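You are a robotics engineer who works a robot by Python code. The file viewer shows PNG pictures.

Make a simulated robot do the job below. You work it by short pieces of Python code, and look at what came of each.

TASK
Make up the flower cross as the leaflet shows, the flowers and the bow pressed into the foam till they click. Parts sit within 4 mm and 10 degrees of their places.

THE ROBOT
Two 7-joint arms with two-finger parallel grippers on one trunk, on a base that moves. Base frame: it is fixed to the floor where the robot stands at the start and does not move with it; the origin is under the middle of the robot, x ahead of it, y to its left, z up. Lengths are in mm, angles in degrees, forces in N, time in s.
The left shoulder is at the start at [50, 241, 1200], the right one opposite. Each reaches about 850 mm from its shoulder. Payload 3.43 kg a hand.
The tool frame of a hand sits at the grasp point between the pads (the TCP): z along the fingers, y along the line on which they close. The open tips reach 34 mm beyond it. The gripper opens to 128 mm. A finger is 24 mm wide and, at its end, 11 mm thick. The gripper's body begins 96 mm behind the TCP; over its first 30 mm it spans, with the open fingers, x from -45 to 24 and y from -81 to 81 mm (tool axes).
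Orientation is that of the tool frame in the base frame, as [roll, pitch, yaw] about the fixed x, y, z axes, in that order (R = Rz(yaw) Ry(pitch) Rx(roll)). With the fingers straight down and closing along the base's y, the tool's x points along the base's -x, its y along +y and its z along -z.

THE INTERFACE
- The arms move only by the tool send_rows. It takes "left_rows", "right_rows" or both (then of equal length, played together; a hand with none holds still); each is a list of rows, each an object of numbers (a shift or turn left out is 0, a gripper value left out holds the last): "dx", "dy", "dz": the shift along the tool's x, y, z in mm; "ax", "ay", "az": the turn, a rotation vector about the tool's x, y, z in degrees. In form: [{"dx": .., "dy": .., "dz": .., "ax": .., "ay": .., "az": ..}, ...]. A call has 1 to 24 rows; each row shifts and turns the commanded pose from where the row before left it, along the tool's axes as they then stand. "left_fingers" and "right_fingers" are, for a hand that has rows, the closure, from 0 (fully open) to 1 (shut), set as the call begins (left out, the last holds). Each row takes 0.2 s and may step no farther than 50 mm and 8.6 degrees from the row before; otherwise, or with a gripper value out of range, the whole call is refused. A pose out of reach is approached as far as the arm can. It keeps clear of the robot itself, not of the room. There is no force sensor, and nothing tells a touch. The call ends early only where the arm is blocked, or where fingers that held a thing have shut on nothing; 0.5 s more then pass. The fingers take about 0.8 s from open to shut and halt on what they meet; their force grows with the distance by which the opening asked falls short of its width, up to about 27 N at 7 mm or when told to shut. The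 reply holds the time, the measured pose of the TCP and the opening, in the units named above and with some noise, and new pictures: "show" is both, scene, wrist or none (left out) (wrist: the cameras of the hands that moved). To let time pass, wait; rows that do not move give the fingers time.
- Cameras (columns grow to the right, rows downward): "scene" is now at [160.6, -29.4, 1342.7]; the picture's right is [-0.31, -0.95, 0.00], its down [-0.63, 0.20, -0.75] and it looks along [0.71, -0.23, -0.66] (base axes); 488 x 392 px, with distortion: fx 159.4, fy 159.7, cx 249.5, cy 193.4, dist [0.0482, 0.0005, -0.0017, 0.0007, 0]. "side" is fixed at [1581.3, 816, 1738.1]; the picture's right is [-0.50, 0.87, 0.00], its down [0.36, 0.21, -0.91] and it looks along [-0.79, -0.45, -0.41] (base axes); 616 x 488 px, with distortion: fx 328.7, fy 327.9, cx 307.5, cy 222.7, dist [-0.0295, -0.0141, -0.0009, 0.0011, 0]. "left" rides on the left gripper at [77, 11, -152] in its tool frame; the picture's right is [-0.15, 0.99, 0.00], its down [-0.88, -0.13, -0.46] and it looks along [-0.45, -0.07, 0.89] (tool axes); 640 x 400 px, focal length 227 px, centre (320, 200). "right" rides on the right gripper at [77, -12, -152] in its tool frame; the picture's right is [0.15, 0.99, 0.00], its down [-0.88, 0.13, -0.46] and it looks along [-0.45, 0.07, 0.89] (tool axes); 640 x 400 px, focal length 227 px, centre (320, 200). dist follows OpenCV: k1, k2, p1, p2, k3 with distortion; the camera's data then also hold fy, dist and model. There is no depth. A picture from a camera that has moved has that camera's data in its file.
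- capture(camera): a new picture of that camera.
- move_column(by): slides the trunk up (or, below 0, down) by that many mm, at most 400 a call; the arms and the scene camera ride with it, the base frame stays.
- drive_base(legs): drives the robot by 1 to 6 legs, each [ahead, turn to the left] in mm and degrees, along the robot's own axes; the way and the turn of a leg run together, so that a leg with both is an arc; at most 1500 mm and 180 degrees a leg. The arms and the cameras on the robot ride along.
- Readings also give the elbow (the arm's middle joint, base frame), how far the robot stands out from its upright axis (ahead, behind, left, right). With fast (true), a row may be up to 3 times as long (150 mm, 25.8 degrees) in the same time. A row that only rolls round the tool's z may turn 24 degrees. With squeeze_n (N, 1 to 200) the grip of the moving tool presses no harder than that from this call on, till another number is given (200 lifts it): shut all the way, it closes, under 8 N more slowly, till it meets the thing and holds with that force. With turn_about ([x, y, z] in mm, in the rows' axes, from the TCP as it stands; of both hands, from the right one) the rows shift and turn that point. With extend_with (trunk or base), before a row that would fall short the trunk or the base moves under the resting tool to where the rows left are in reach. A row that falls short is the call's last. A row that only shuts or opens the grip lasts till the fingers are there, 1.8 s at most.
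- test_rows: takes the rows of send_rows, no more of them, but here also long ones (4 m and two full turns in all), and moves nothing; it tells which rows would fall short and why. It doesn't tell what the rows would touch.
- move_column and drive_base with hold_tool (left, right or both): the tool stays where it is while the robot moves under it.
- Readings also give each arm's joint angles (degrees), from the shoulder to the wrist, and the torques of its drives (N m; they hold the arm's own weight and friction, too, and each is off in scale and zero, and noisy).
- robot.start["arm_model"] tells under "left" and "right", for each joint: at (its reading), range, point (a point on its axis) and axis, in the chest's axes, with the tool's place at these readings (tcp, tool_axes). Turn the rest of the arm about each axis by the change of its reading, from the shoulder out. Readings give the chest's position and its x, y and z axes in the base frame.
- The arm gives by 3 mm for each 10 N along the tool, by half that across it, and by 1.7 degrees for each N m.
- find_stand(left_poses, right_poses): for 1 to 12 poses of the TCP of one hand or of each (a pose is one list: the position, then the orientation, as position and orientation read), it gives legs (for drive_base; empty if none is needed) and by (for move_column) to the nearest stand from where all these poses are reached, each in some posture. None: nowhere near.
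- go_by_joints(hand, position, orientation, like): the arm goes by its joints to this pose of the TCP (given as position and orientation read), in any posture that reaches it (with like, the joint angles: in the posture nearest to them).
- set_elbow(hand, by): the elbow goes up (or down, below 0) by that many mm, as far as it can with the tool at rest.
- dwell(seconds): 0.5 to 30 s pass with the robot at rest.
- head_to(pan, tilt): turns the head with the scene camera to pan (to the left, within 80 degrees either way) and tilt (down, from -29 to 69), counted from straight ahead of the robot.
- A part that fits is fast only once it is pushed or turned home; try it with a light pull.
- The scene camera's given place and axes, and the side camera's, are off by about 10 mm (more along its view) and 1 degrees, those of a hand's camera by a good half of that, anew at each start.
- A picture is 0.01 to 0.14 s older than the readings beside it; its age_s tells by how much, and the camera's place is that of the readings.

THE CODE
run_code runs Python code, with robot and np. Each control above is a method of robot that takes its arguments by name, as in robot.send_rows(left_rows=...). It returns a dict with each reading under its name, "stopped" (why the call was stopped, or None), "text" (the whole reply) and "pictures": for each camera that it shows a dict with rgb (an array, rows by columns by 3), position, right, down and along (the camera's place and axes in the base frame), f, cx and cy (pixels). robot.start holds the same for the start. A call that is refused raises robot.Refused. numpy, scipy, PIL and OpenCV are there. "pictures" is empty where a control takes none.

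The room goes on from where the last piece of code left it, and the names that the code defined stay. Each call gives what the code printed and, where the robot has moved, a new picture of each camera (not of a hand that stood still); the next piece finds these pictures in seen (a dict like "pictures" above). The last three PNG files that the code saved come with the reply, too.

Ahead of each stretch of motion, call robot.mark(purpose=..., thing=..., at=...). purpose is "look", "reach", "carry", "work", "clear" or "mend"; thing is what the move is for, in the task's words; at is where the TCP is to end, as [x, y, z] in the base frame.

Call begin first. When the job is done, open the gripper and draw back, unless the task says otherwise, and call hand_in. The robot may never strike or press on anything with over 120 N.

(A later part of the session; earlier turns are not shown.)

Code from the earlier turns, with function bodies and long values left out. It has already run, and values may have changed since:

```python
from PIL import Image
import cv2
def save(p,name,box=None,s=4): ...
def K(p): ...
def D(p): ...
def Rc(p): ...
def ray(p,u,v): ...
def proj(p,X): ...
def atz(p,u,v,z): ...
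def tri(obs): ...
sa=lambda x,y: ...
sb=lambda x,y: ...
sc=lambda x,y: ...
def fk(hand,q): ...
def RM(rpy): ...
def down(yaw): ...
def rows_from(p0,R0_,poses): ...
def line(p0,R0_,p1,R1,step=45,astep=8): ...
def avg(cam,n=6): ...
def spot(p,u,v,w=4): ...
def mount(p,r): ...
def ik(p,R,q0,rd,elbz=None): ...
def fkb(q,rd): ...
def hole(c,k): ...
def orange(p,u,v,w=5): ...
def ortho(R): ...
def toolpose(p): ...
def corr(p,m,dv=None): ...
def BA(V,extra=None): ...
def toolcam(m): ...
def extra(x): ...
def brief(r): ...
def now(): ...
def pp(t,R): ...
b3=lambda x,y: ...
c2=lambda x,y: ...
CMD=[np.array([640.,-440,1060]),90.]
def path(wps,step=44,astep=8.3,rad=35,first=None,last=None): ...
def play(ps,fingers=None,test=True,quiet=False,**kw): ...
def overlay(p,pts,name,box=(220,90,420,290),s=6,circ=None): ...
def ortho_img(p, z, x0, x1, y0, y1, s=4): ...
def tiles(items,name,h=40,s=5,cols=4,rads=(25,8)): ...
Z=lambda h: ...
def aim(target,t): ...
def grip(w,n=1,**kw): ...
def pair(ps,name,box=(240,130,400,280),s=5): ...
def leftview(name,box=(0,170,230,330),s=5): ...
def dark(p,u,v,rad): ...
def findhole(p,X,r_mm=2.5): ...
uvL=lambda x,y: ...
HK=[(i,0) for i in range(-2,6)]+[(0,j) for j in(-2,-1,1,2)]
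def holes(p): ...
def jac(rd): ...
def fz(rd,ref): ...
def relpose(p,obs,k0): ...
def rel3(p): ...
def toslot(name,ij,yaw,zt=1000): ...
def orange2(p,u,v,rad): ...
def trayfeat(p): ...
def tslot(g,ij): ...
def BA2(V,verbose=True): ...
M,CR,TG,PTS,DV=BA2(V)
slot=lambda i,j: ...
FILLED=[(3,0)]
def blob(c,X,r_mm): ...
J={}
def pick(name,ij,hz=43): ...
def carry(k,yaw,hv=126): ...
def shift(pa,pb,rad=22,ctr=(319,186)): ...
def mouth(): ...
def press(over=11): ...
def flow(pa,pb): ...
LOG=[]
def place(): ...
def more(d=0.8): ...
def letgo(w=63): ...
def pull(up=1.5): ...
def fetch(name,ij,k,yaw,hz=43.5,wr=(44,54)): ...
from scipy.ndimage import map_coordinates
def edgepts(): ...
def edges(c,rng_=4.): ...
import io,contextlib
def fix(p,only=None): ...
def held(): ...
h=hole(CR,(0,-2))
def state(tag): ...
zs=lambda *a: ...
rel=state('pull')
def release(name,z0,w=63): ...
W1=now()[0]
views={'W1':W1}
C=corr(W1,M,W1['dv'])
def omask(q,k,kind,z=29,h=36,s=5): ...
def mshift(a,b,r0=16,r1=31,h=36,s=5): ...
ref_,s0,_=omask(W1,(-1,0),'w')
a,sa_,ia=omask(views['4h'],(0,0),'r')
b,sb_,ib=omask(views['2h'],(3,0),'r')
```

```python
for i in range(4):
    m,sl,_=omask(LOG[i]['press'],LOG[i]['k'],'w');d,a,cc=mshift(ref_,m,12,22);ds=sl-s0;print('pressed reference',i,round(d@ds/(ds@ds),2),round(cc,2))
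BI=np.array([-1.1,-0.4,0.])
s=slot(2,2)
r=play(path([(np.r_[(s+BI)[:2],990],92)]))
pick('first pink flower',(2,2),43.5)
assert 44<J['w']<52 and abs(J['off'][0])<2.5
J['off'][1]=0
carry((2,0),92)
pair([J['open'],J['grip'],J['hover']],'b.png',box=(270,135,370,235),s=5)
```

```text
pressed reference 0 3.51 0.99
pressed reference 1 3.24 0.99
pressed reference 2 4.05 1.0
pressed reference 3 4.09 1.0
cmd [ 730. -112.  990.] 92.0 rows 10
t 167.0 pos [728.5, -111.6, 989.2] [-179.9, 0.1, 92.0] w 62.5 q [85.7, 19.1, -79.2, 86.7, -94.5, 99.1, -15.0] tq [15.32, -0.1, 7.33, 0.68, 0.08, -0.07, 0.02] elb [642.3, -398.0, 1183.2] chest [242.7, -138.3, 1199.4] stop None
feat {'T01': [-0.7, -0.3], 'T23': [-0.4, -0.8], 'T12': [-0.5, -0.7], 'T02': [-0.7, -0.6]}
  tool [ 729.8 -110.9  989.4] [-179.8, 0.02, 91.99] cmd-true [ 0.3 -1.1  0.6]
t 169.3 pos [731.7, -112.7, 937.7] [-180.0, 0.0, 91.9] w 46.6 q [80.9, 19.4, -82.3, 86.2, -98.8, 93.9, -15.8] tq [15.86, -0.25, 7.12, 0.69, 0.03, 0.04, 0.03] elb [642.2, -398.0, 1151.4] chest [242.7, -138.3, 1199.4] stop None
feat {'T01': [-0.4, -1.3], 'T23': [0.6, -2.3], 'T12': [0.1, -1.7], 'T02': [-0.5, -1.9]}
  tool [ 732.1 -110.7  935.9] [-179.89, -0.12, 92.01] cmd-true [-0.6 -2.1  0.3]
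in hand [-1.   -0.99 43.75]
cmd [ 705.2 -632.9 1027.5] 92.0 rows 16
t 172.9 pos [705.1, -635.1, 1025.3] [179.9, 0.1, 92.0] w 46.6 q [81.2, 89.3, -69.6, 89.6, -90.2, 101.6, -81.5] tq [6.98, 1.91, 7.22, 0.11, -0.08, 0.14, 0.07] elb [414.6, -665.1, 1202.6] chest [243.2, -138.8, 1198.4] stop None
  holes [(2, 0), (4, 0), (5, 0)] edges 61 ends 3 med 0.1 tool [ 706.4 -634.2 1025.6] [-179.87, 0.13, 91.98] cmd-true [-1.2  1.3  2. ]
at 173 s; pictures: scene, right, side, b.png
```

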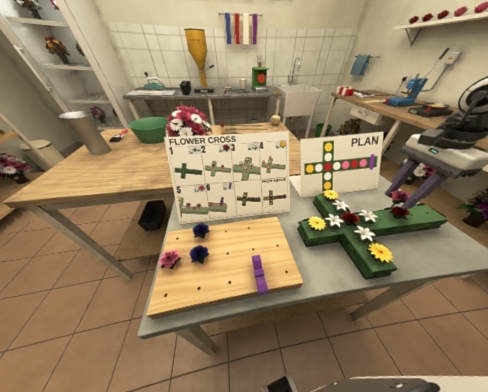

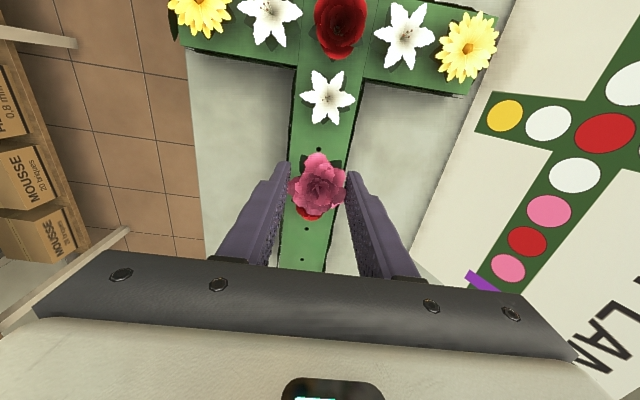

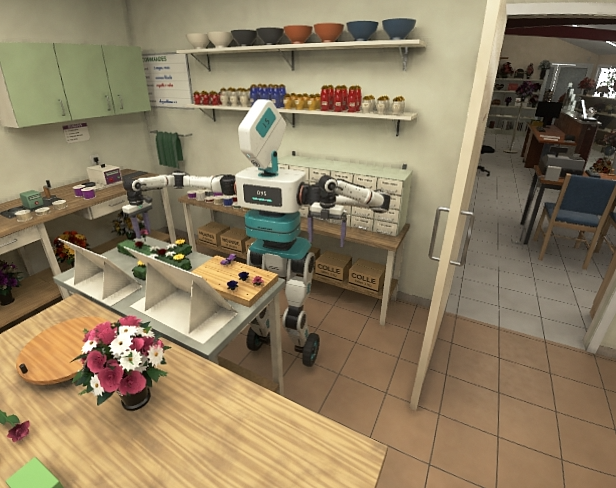

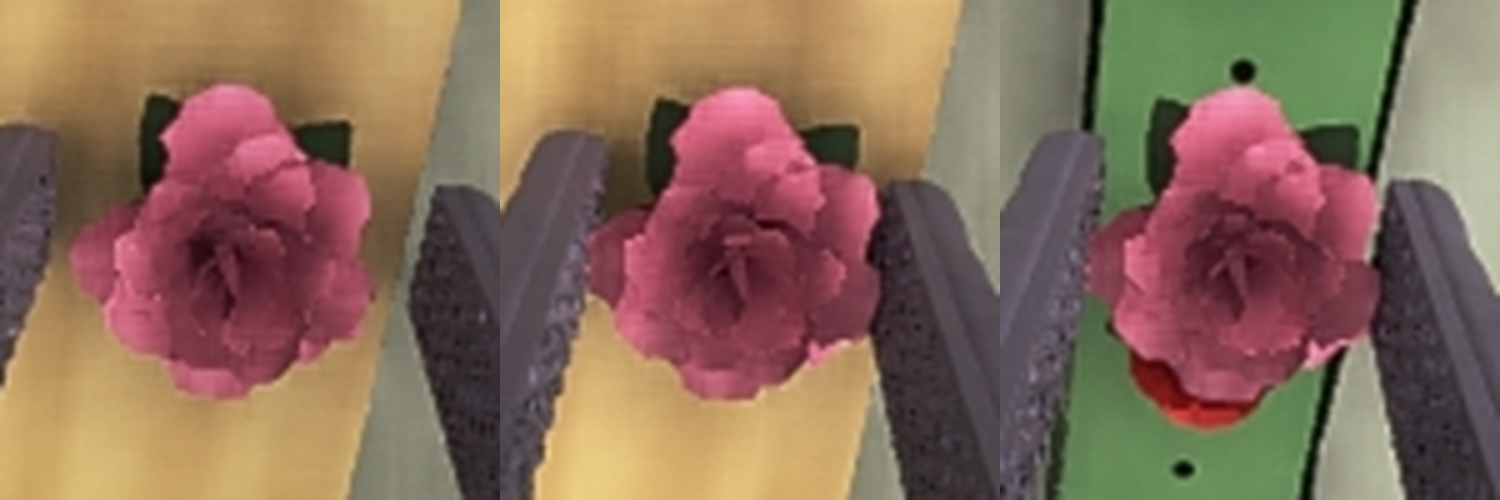

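```python
J['off'][0]=-1.2
place()
```

```text
cmd [ 705.1 -629.9  976.2] 92.0 rows 3
t 174.1 pos [705.0, -631.1, 974.4] [179.9, 0.2, 91.9] w 46.6 q [75.6, 90.3, -73.4, 91.5, -90.0, 92.3, -80.6] tq [6.71, 3.55, 7.09, 0.08, 0.1, -0.01, -0.02] elb [408.4, -670.3, 1196.7] chest [243.2, -138.7, 1198.4] stop None
  holes [(4, 0)] edges 47 ends 1 med 0.11 tool [ 706.5 -629.8  975.2] [179.98, 0.12, 91.93] cmd-true [-1.4 -0.2  1.1]
err at mouth [ 0.3  1.4 29.9]
cmd [ 704.8 -631.4  939.3] 92.0 rows 7
t 175.6 pos [705.3, -631.8, 946.1] [179.6, 0.0, 92.0] w 46.6 q [72.2, 90.5, -75.6, 91.2, -89.9, 86.2, -81.0] tq [3.85, 1.81, 3.9, 0.17, 0.4, -0.48, -0.01] elb [406.7, -667.1, 1197.5] chest [241.9, -138.3, 1196.8] stop None
F 9.8 z reading - expected -0.2
  holes [] edges 34 ends 0 med 0.1 tool [ 706.2 -631.4  944.5] [179.57, 0.11, 91.96] cmd-true [-1.4  0.  -5.2]
hole in tool [-1.03 -0.29 42.97] expected [-1.2   0.   43.75]
cmd [ 704.8 -631.4  947.4] 92.0 rows 4
t 176.5 pos [705.3, -631.8, 946.1] [179.6, 0.0, 92.0] w 46.6 q [72.3, 90.8, -75.4, 91.8, -90.0, 86.5, -80.7] tq [7.28, 3.27, 8.03, 0.65, 0.48, 0.57, 0.07] elb [405.5, -669.9, 1196.8] chest [243.7, -139.4, 1197.4] stop None
  holes [] edges 38 ends 0 med 0.11 tool [ 706.1 -631.4  944.6] [179.6, 0.11, 91.94] cmd-true [-1.3  0.   2.7]
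PULL F -2.1 rise [0.15 0.  ] hole in tool [-1.03 -0.21 43.11] flow [0.13 0.31]
at 177 s; pictures: scene, right, side, a.png
```

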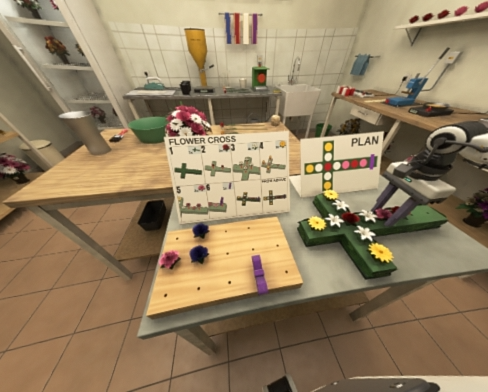

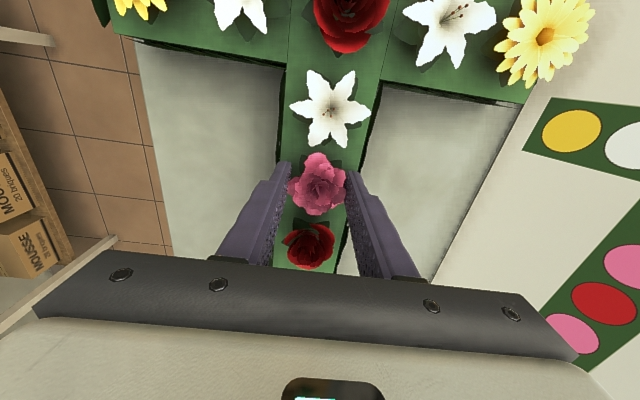

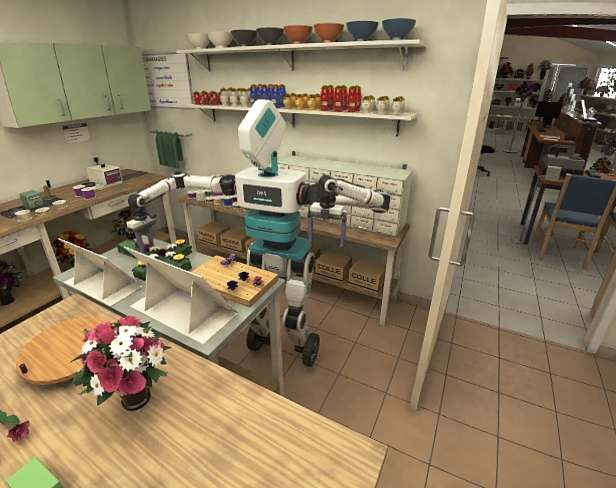

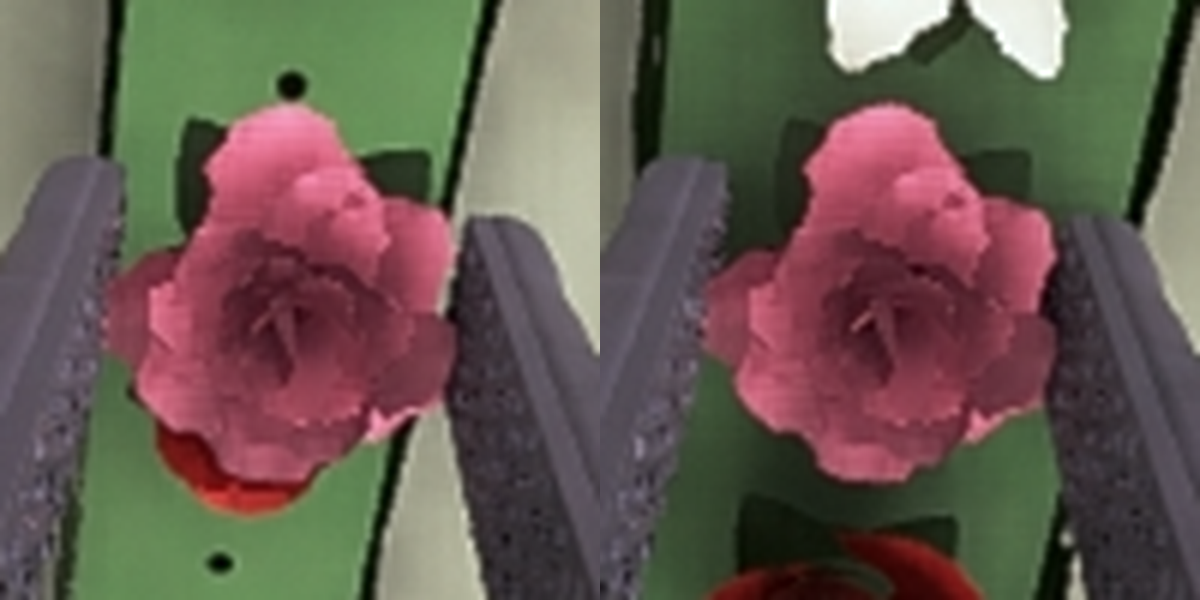

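```python
path.__defaults__=(49,8.3,35,None,None)
letgo()
fetch('second pink flower',(1,0),(4,0),92)
```

```text
before opening [-1.06 -0.25 42.99]
released 62.5 [704.3, -630.9, 943.9]
cmd [646.6  37.1 990. ] 92.0 rows 17
t 181.4 pos [646.9, 40.3, 990.6] [-180.0, 0.0, 91.9] w 62.5 q [88.0, -6.9, -82.2, 72.9, -94.2, 97.2, -2.3] tq [14.66, 0.0, 6.85, 0.48, -0.09, -0.04, 0.06] elb [626.8, -259.0, 1192.1] chest [243.5, -138.3, 1198.8] stop None
feat {'T12': [1.0, -2.2], 'T00': [0.4, -1.2], 'T20': [1.3, -1.2], 'T22': [1.3, -2.2]}
  tool [647.9  40.6 990.2] [-179.87, 0.11, 91.95] cmd-true [-1.3 -3.5 -0.2]
t 183.6 pos [647.8, 36.2, 936.0] [179.9, -0.1, 91.9] w 46.5 q [83.1, -5.7, -86.4, 74.0, -97.8, 92.2, -2.3] tq [14.97, -0.8, 6.77, 0.6, 0.0, 0.04, 0.02] elb [627.4, -263.6, 1162.9] chest [243.5, -138.3, 1198.8] stop None
feat {'T00': [-0.1, -0.7], 'T20': [-0.4, -0.8]}
  tool [648.3  36.9 935.7] [-179.88, -0.06, 91.85] cmd-true [-1.9 -2.8 -0.2]
in hand [ 0.56 -0.52 43.54]
cmd [ 709.2 -749.  1027.5] 92.0 rows 20
t 188.1 pos [709.8, -747.5, 1027.8] [179.9, -0.1, 91.9] w 46.5 q [82.3, 86.4, -68.4, 64.5, -96.5, 102.4, -104.4] tq [6.77, 2.28, 6.05, 0.64, 0.01, -0.04, 0.07] elb [424.7, -665.6, 1204.1] chest [243.1, -138.5, 1201.1] stop None
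  holes [(4, 0)] edges 29 ends 0 med 0.17 tool [ 710.5 -748.6 1028.8] [179.98, 0.09, 91.89] cmd-true [-1.3 -0.4 -1.3]
at 188 s; pictures: scene, right, side, b.png
```

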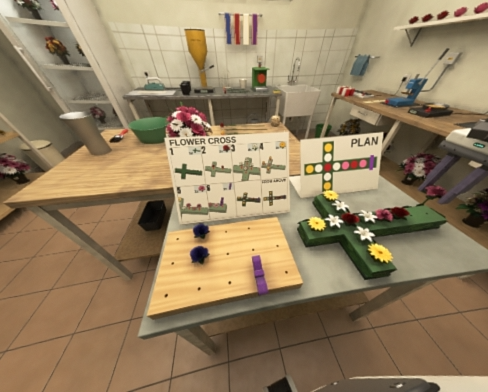

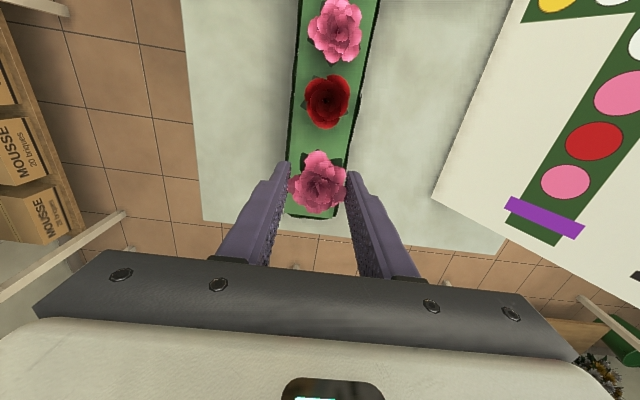

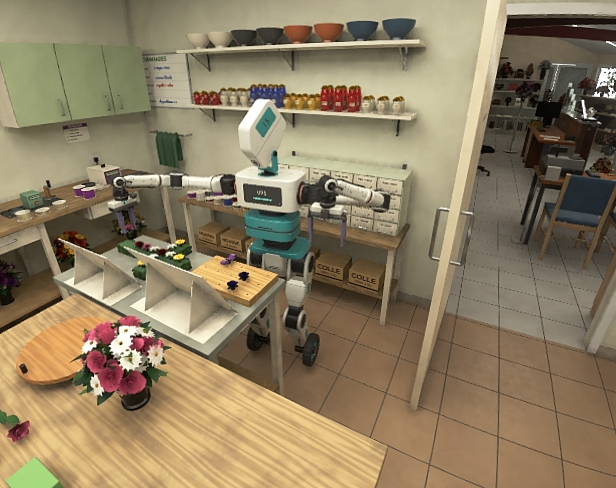

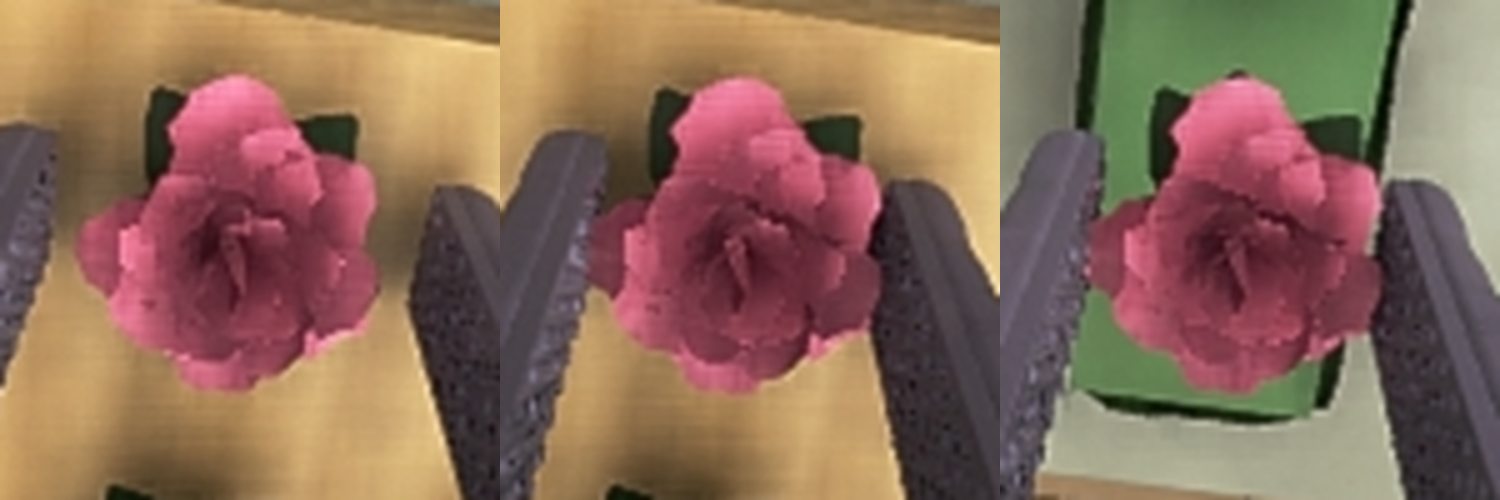

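```python
place()
```

```text
cmd [ 709.  -749.5  972.8] 92.0 rows 3
t 189.2 pos [710.6, -747.2, 972.0] [-180.0, -0.1, 91.9] w 46.5 q [75.1, 87.6, -72.5, 65.5, -91.7, 92.2, -103.9] tq [6.66, 4.03, 6.31, 0.16, 0.09, -0.05, -0.01] elb [420.3, -665.7, 1198.0] chest [243.0, -138.5, 1201.1] stop None
  holes [(5, 0)] edges 32 ends 8 med 0.22 tool [ 710.8 -747.7  973.2] [-179.9, -0.01, 91.87] cmd-true [-1.9 -1.7 -0.5]
err at mouth [ 0.4  1.4 28.2]
cmd [ 708.5 -750.9  937.6] 92.0 rows 7
t 190.6 pos [709.3, -748.0, 944.5] [-180.0, -0.1, 91.9] w 46.5 q [71.5, 87.2, -74.4, 64.5, -89.5, 87.2, -104.5] tq [1.31, 1.49, 1.74, 0.28, 0.55, -0.07, 0.08] elb [424.2, -664.4, 1193.4] chest [241.7, -138.4, 1199.9] stop None
F 17.1 z reading - expected -0.1
  holes [(5, 0)] edges 30 ends 8 med 0.23 tool [ 710.3 -749.1  945.1] [-179.82, -0.01, 91.86] cmd-true [-1.7 -1.8 -7.6]
hole in tool [ 0.48  0.17 43.61] expected [ 0.56  0.   43.54]
cmd [ 708.5 -750.9  946.1] 92.0 rows 4
t 191.5 pos [709.4, -748.0, 944.5] [-180.0, -0.1, 91.9] w 46.5 q [71.6, 87.5, -74.2, 65.2, -89.6, 87.4, -104.2] tq [7.26, 5.46, 6.98, -0.03, 0.07, -0.05, 0.04] elb [421.5, -665.4, 1192.0] chest [242.5, -139.4, 1200.6] stop None
  holes [(5, 0)] edges 28 ends 8 med 0.24 tool [ 710.3 -749.1  945.2] [-179.78, -0.05, 91.89] cmd-true [-1.8 -1.8  0.9]
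PULL F -3.0 rise [0.02 0.  ] hole in tool [ 0.49  0.17 43.63] flow [ 0.53 14.14]
at 192 s; pictures: scene, right, side, a.png
```

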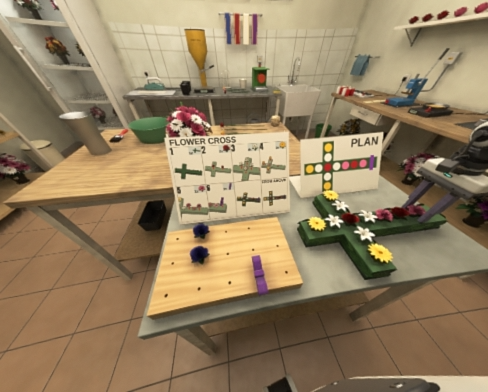

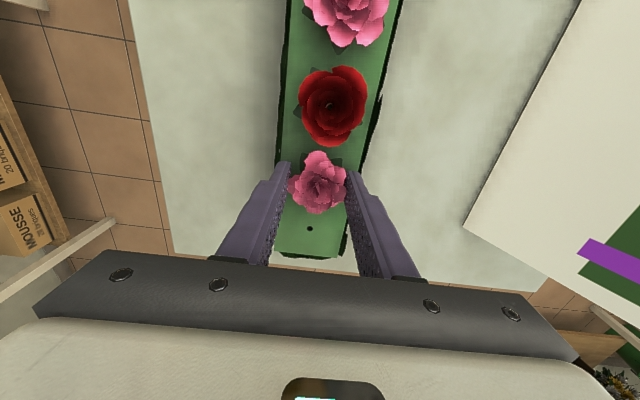

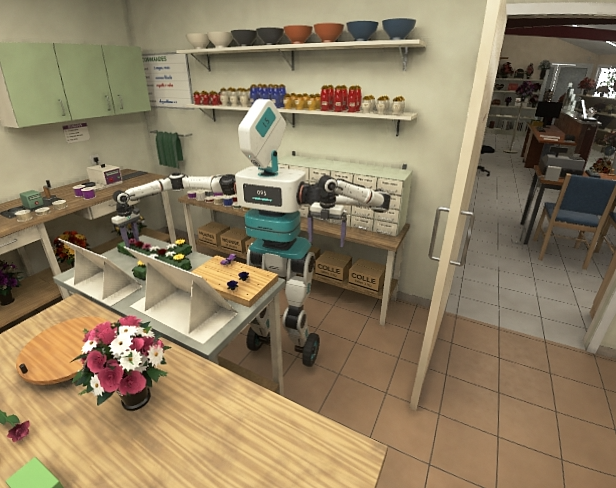

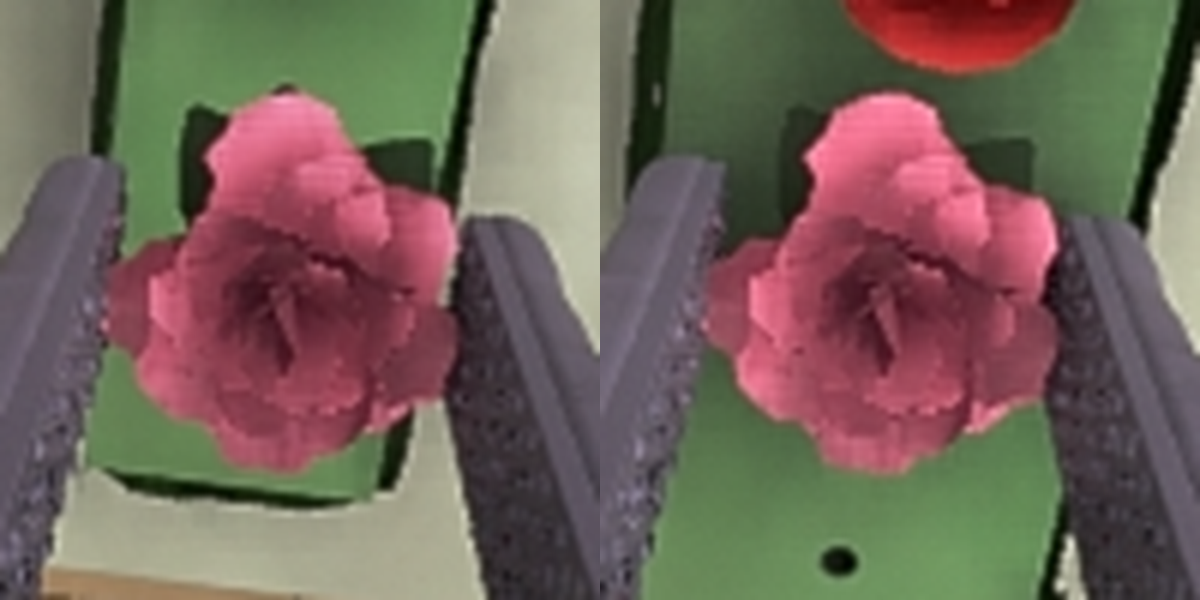

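```python
letgo()
tc=toolcam(M)
for u,v in[(254.5,177.8),(245.6,177.5),(220+1137/7-.5,140+385/7-.5),(220+1200/7-.5,140+408/7-.5)]:
    o_,d=ray(tc,u,v);print('finger outline',(o_+d*(11.5-o_[0])/d[0]).round(1))
BI=np.array([-2.1,0.,0.])
s=slot(0,3);robot.mark(purpose='reach',thing='bow',at=(s+Z(46)).tolist())
r=play(path([(np.r_[CMD[0][:2],1008],92),(np.r_[(s+BI)[:2],990],2)],rad=22))
p=now()[0];t,R=fix(p)
Cp=corr(p,M,p['dv']);tiles([(Cp,s+Z(28))],'a.png',h=55,s=8,rads=(12.5,45))
leftview('b.png',(0,175,80,250),12);
```

```text
before opening [ 0.45  0.17 43.64]
released 63.5 [709.6, -750.0, 943.4]
finger outline [ 11.5 -42.9  -7.4]
finger outline [ 11.5 -48.2  -8.8]
finger outline [11.5 42.8 -6.3]
finger outline [11.5 48.2 -9.7]
cmd [ 575.7 -193.   990. ] 2.0 rows 15
t 196.4 pos [574.0, -193.6, 990.4] [-179.9, 0.2, 2.0] w 63.5 q [87.0, 36.8, -81.1, 129.1, -87.2, 96.9, 100.5] tq [11.21, 0.35, 6.49, -0.19, -0.08, -0.05, -0.01] elb [621.8, -489.7, 1189.2] chest [242.6, -138.7, 1199.6] stop None
feat {'T01': [0.0, 0.1], 'T13': [0.2, -0.7], 'T04': [0.2, -0.9], 'T12': [0.4, -0.3], 'T00': [0.1, 0.5], 'T14': [0.4, -1.2], 'T02': [0.0, -0.2], 'T10': [0.3, 0.7]}
  tool [ 576.7 -193.8  990.2] [-179.94, 0.2, 2.09] cmd-true [-1.   0.8 -0.2]
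at 196 s; pictures: scene, right, side, a.png, b.png
```

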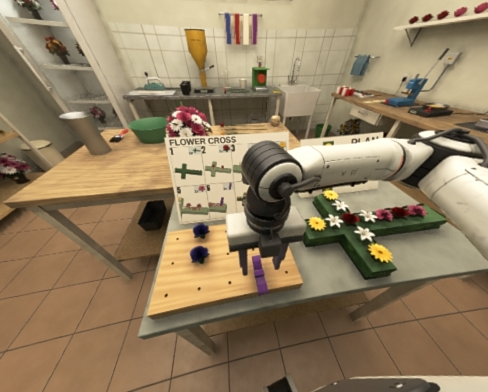

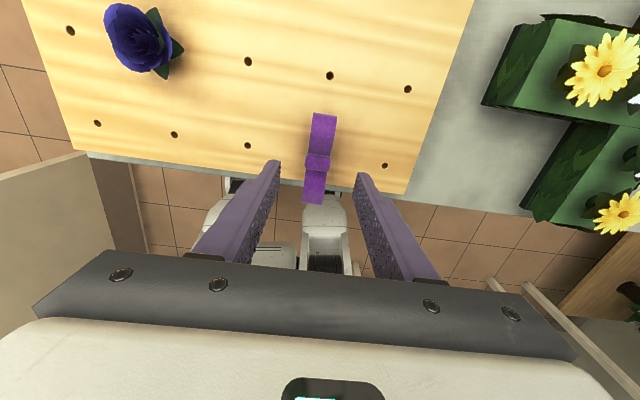

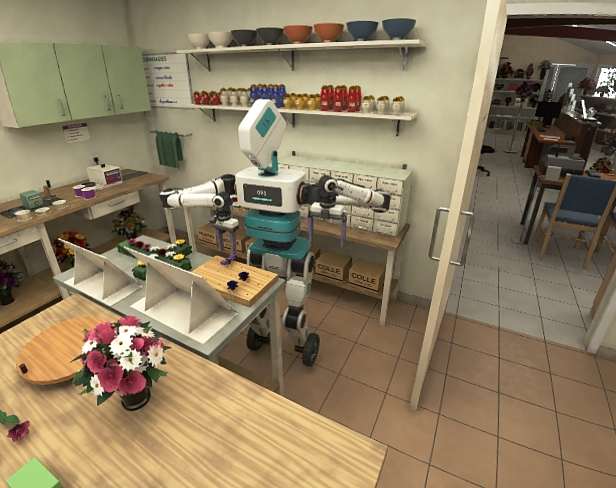

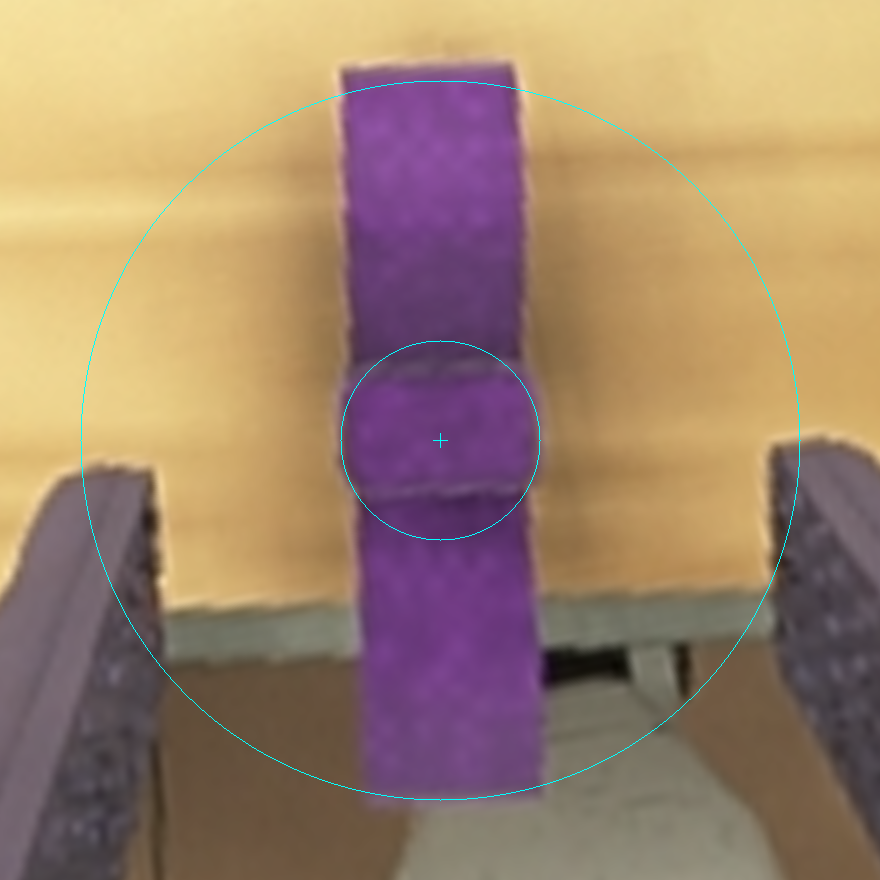

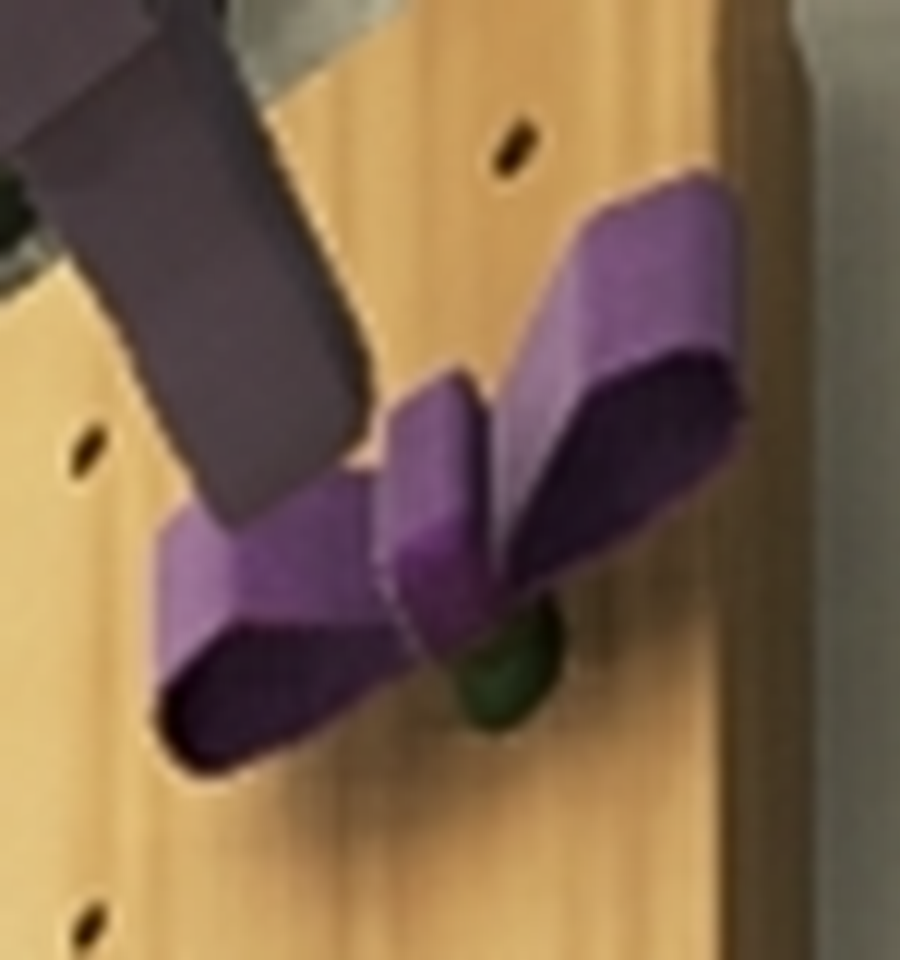

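```python
pick('bow',(0,3),43)
pair([J['open'],J['grip']],'b.png',box=(260,105,380,255),s=4)
assert 18<J['w']<29 and abs(J['off'][0])<2.5
J['off'][1]=0
BI=np.array([-1.5,0.,0.])
carry((5,0),2)
pair([J['open'],J['grip'],J['hover']],'b.png',box=(260,105,380,255),s=4)
```

```text
feat {'T01': [0.0, 0.1], 'T13': [0.2, -0.7], 'T04': [0.2, -0.9], 'T12': [0.4, -0.3], 'T00': [0.1, 0.5], 'T14': [0.4, -1.2], 'T02': [0.0, -0.2], 'T10': [0.3, 0.7]}
  tool [ 576.7 -193.8  990.2] [-179.94, 0.2, 2.09] cmd-true [-1.   0.8 -0.2]
t 198.3 pos [576.3, -192.1, 934.5] [-179.9, -0.2, 2.0] w 25.2 q [80.7, 36.8, -86.7, 128.7, -97.5, 92.9, 99.5] tq [11.66, 0.16, 6.15, 0.58, -0.03, 0.04, 0.02] elb [617.8, -486.8, 1159.9] chest [242.6, -138.6, 1199.5] stop None
feat {'T01': [1.2, 0.8], 'T13': [0.9, 0.4], 'T04': [1.0, 0.6], 'T12': [1.0, 0.5], 'T00': [1.3, 1.0], 'T14': [0.8, 0.2], 'T02': [0.9, 0.8]}
  tool [ 579.2 -191.6  934.5] [-179.99, -0.27, 2.2] cmd-true [-2.3 -0.7  0.4]
in hand [-1.67  1.37 42.41]
cmd [ 710.8 -806.6 1027.5] 2.0 rows 17
t 202.2 pos [712.3, -806.8, 1026.9] [-179.9, -0.1, 2.0] w 25.2 q [89.5, 79.7, -71.6, 43.1, -103.2, 101.9, -30.1] tq [8.13, 0.8, 4.55, 1.22, -0.11, 0.05, 0.07] elb [461.5, -651.5, 1204.9] chest [243.5, -138.9, 1198.4] stop None
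  holes [] edges 25 ends 1 med 0.11 tool [ 714.8 -806.9 1027.1] [-179.86, -0.11, 2.2] cmd-true [-4.   0.3  0.4]
at 202 s; pictures: scene, right, side, b.png
```

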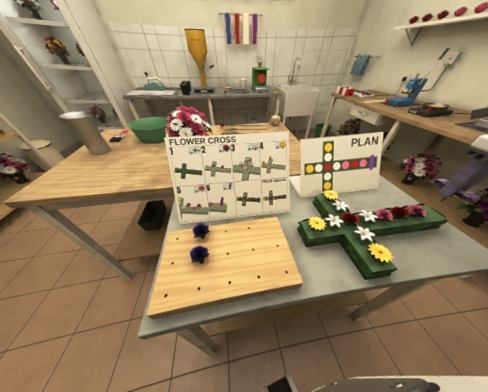

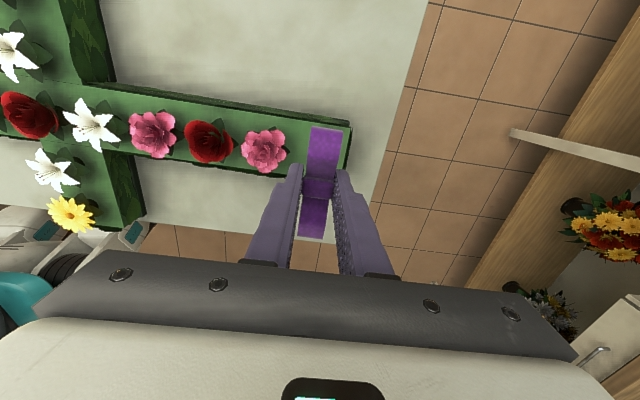

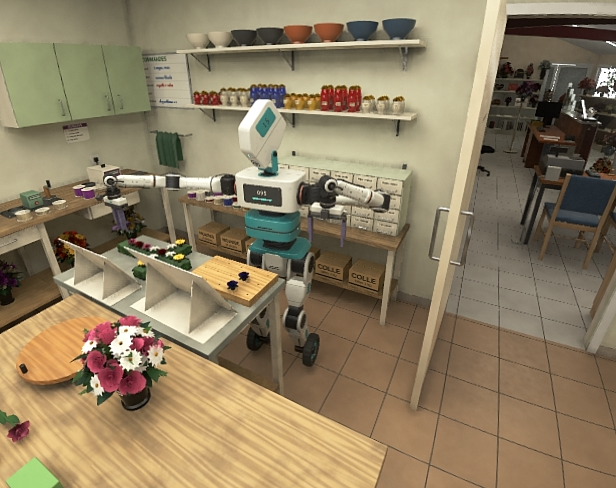

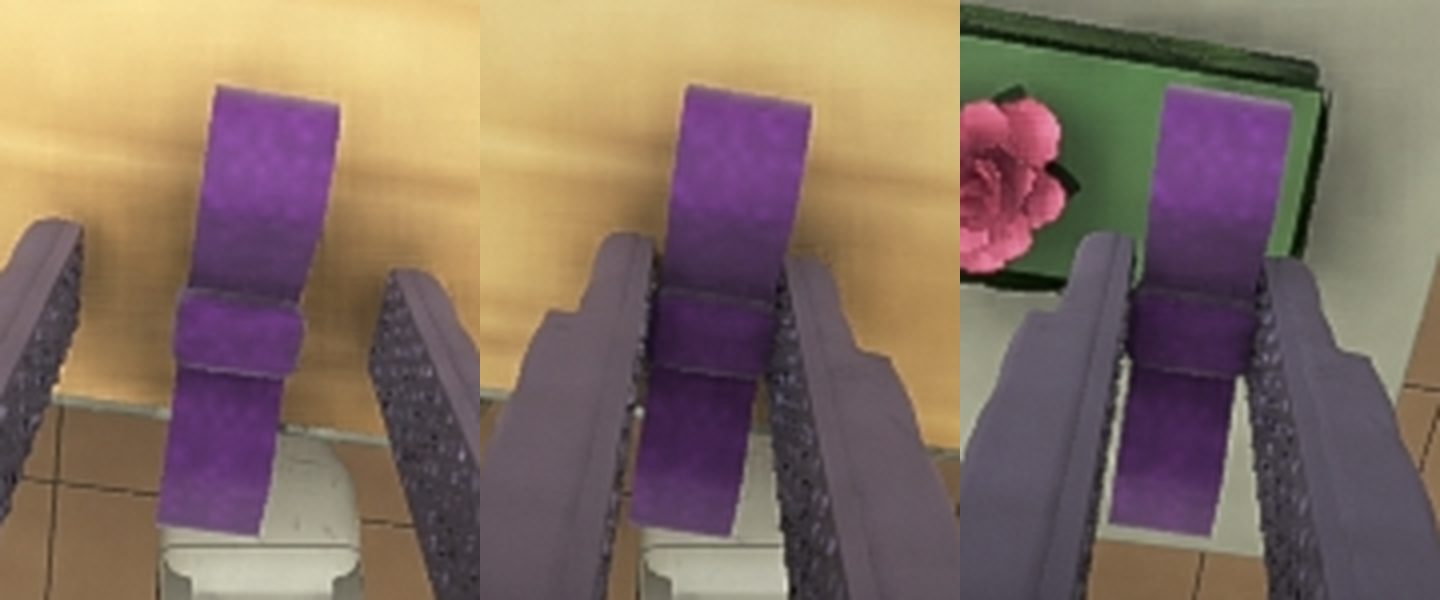

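```python
def cpt(f,x):
    a=np.radians(CR[3]);return CR[:3]+f*np.array([np.sin(a),-np.cos(a),0])+x*np.array([np.cos(a),np.sin(a),0])
def footview(q):
    c_=corr(q,M,q['dv']);return [(c_,cpt(5*CR[4]+34.15,34.15)),(c_,cpt(34.15,34.15)),(c_,hole(CR,(3,0))+Z(29))]
mouth()
tiles(footview(J['hover'])+footview(J['mouth']),'a.png',h=30,s=7,cols=3,rads=(25,))
```

```text
cmd [ 709.9 -806.4  973.3] 2.0 rows 3
t 203.3 pos [711.1, -805.6, 972.9] [-179.9, -0.2, 2.0] w 25.2 q [79.8, 81.9, -73.9, 45.8, -95.1, 93.2, -28.3] tq [7.89, 3.15, 5.24, 0.68, 0.06, 0.04, 0.01] elb [448.6, -654.5, 1195.7] chest [243.4, -138.9, 1198.4] stop None
  holes [] edges 27 ends 3 med 0.12 tool [ 713.2 -806.9  973.9] [179.94, -0.21, 2.13] cmd-true [-3.2  0.5 -0.6]
err at mouth [-0.6 -0.3 30. ]
at 203 s; pictures: scene, right, side, a.png
```

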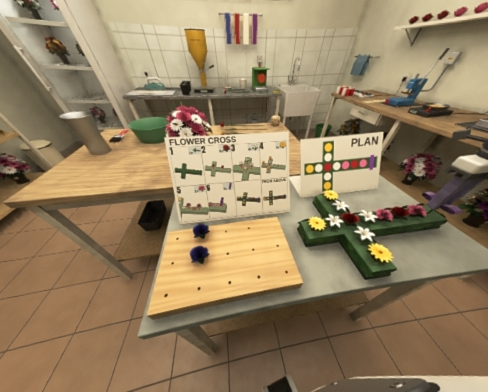

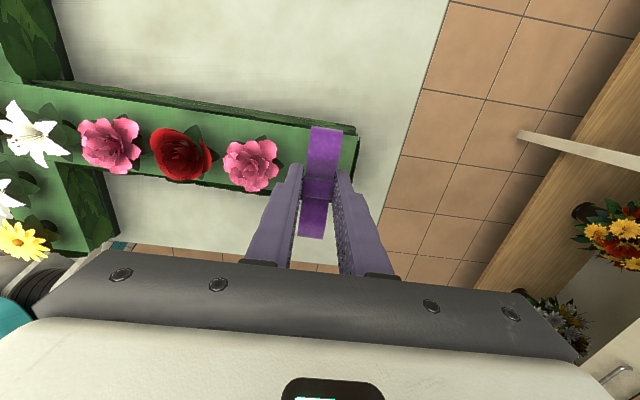

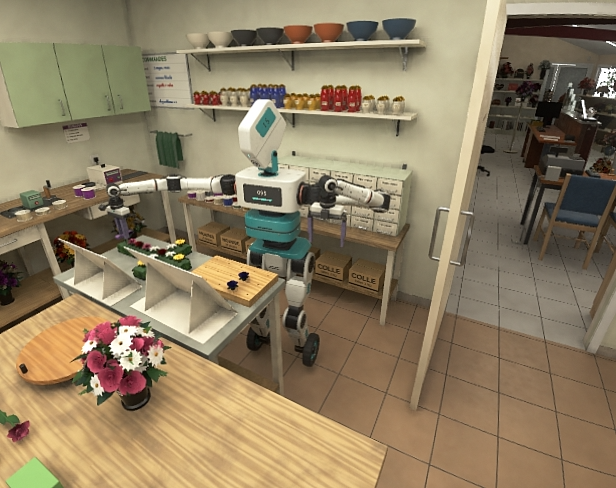

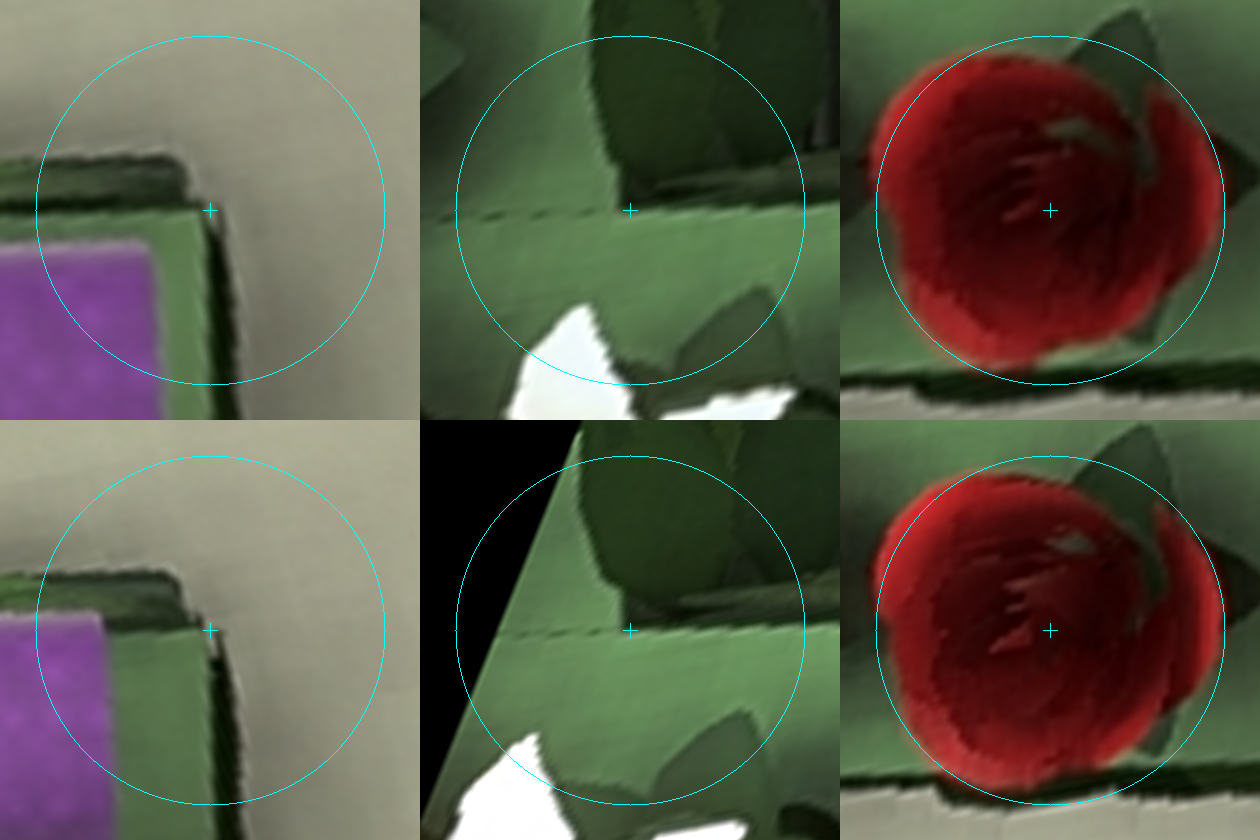

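```python
J['t']=J['t']-[0,.5,0]
press(7)
pair([J['hover'],J['press']],'a.png',box=(220,105,380,255),s=4)
assert abs(J['rel'][2]-J['off'][2])<1.3
pull();LOG.append(dict(J))
```

```text
cmd [ 710.6 -805.6  936.4] 2.0 rows 7
t 204.7 pos [711.8, -804.2, 943.5] [179.5, -0.5, 2.0] w 25.0 q [74.7, 81.7, -75.2, 45.9, -91.5, 87.8, -27.9] tq [2.71, 1.05, 1.31, 0.92, 0.86, 0.74, 0.09] elb [449.6, -657.3, 1191.2] chest [240.9, -138.3, 1199.2] stop None
F 17.4 z reading - expected 0.1
  holes [] edges 23 ends 0 med 0.14 tool [ 713.9 -803.8  944.2] [179.58, -0.47, 2.01] cmd-true [-3.3 -1.8 -7.8]
hole in tool [-2.    2.49 42.63] expected [-1.67  0.   42.41]
cmd [ 710.6 -805.6  945. ] 2.0 rows 4
t 205.6 pos [711.9, -804.5, 943.4] [180.0, -0.3, 2.0] w 25.0 q [75.0, 81.9, -75.0, 46.1, -91.5, 88.4, -27.9] tq [8.48, 3.64, 5.94, 0.96, 0.53, 0.48, 0.0] elb [451.4, -654.8, 1188.5] chest [243.3, -139.7, 1198.3] stop None
  holes [] edges 23 ends 0 med 0.11 tool [ 714.3 -805.4  944.3] [-179.96, -0.26, 2.09] cmd-true [-3.7 -0.2  0.7]
PULL F -2.6 rise [ 0.14 -0.1 ] hole in tool [-2.23  1.21 42.77] flow [1.25 2.79]
at 206 s; pictures: scene, right, side, a.png
```

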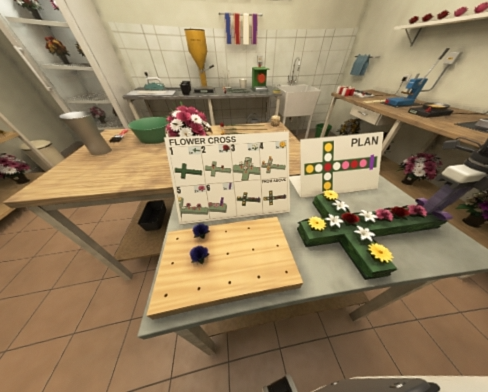

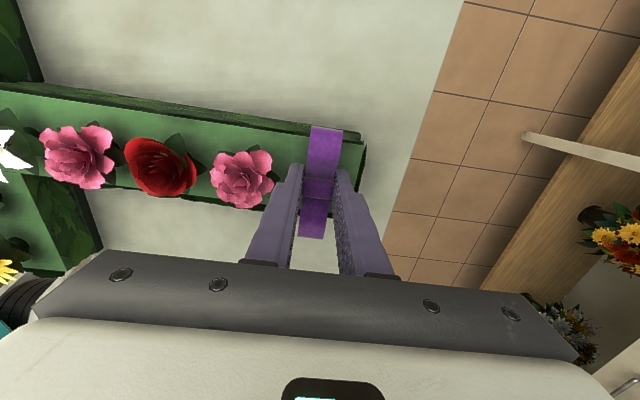

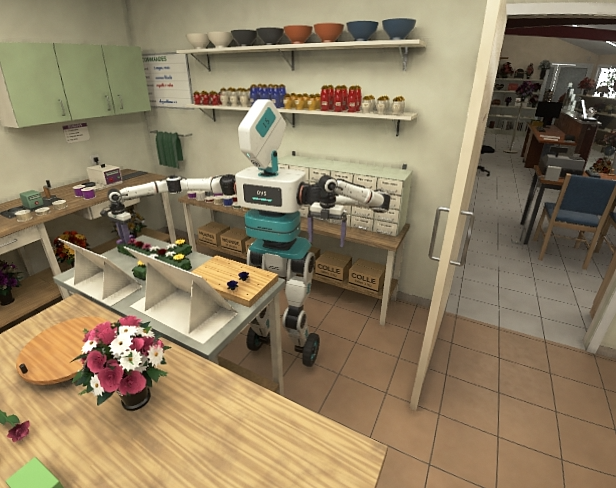

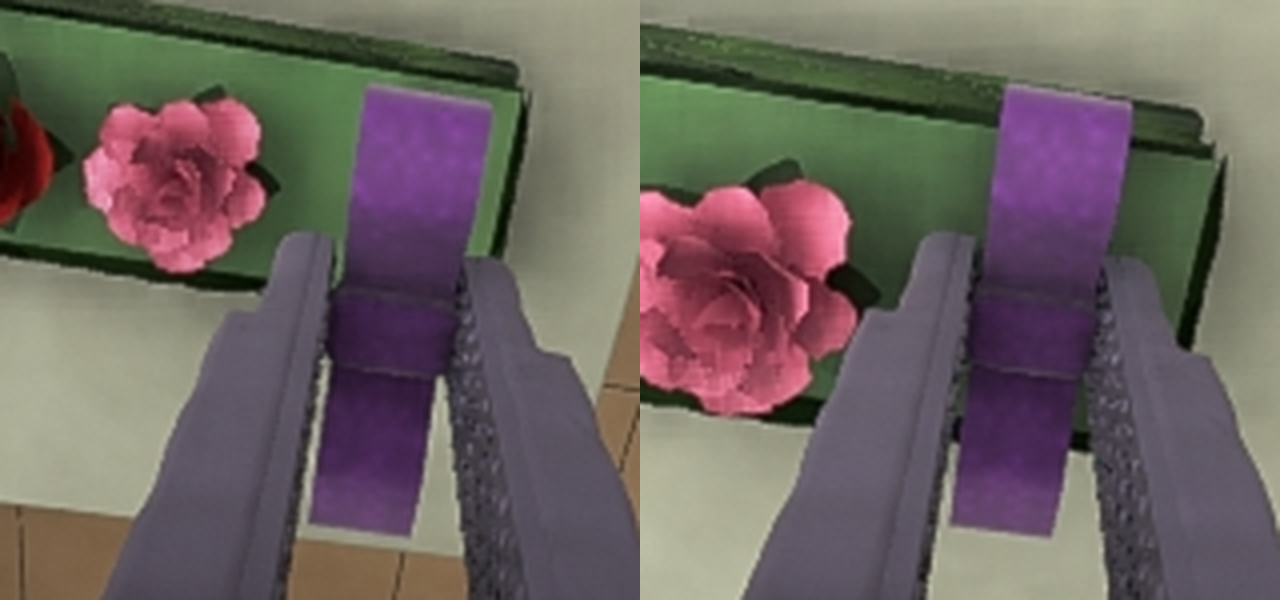

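```python
def endedge(q):
    im=q['rgb'][...,1].astype(float);ys=np.arange(28,42,.1);o=[]
    for x in (8,14,20):
        uv=proj(tc,[[x,y,42.6] for y in ys]);g=map_coordinates(im,[uv[:,1],uv[:,0]],order=1);o.append(ys[np.argmax(g<(g[:20].mean()+g.min())/2)]-34.15)
    return np.round(o,2)
print('hole y in tool',endedge(J['press']),endedge(J['pull']))
assert abs(endedge(J['pull']).mean())<1
letgo(33)
robot.mark(purpose='clear',thing='hand clear of the finished flower cross',at=[620,-590,1080])
r=play(path([(np.r_[CMD[0][:2],1015],2),([620,-590,1080],2)],rad=20,first=16))
W2=now()[0];fix(W2,'cross')
C=corr(W2,M,W2['dv'])
im=ortho_img(C,CR[2]+30,535,870,-860,-350,3)
for k in HK:
    X=hole(CR,k);q=(int((-350-X[1])*3),int((870-X[0])*3));cv2.circle(im,q,81,(0,255,255),1);cv2.circle(im,q,12,(0,255,255),1)
Image.fromarray(im).save('a.png')
```

```text
hole y in tool [0.35 0.35 0.25] [0.35 0.35 0.25]
before opening [-2.21  1.28 42.8 ]
released 32.7 [711.2, -803.5, 940.9]
cmd [ 620. -590. 1080.] 2.0 rows 9
t 209.3 pos [621.5, -587.0, 1079.6] [179.9, 0.1, 2.0] w 32.7 q [88.2, 100.0, -66.4, 111.1, -81.7, 110.2, 20.7] tq [4.57, 0.06, 6.59, -1.08, 0.04, 0.12, -0.03] elb [352.2, -677.2, 1210.7] chest [242.8, -139.1, 1198.1] stop None
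  holes [] edges 69 ends 0 med 0.11 tool [ 622.7 -588.3 1077.5] [179.75, 0.05, 1.99] cmd-true [-2.7 -1.7  2.5]
at 209 s; pictures: scene, right, side, a.png
```

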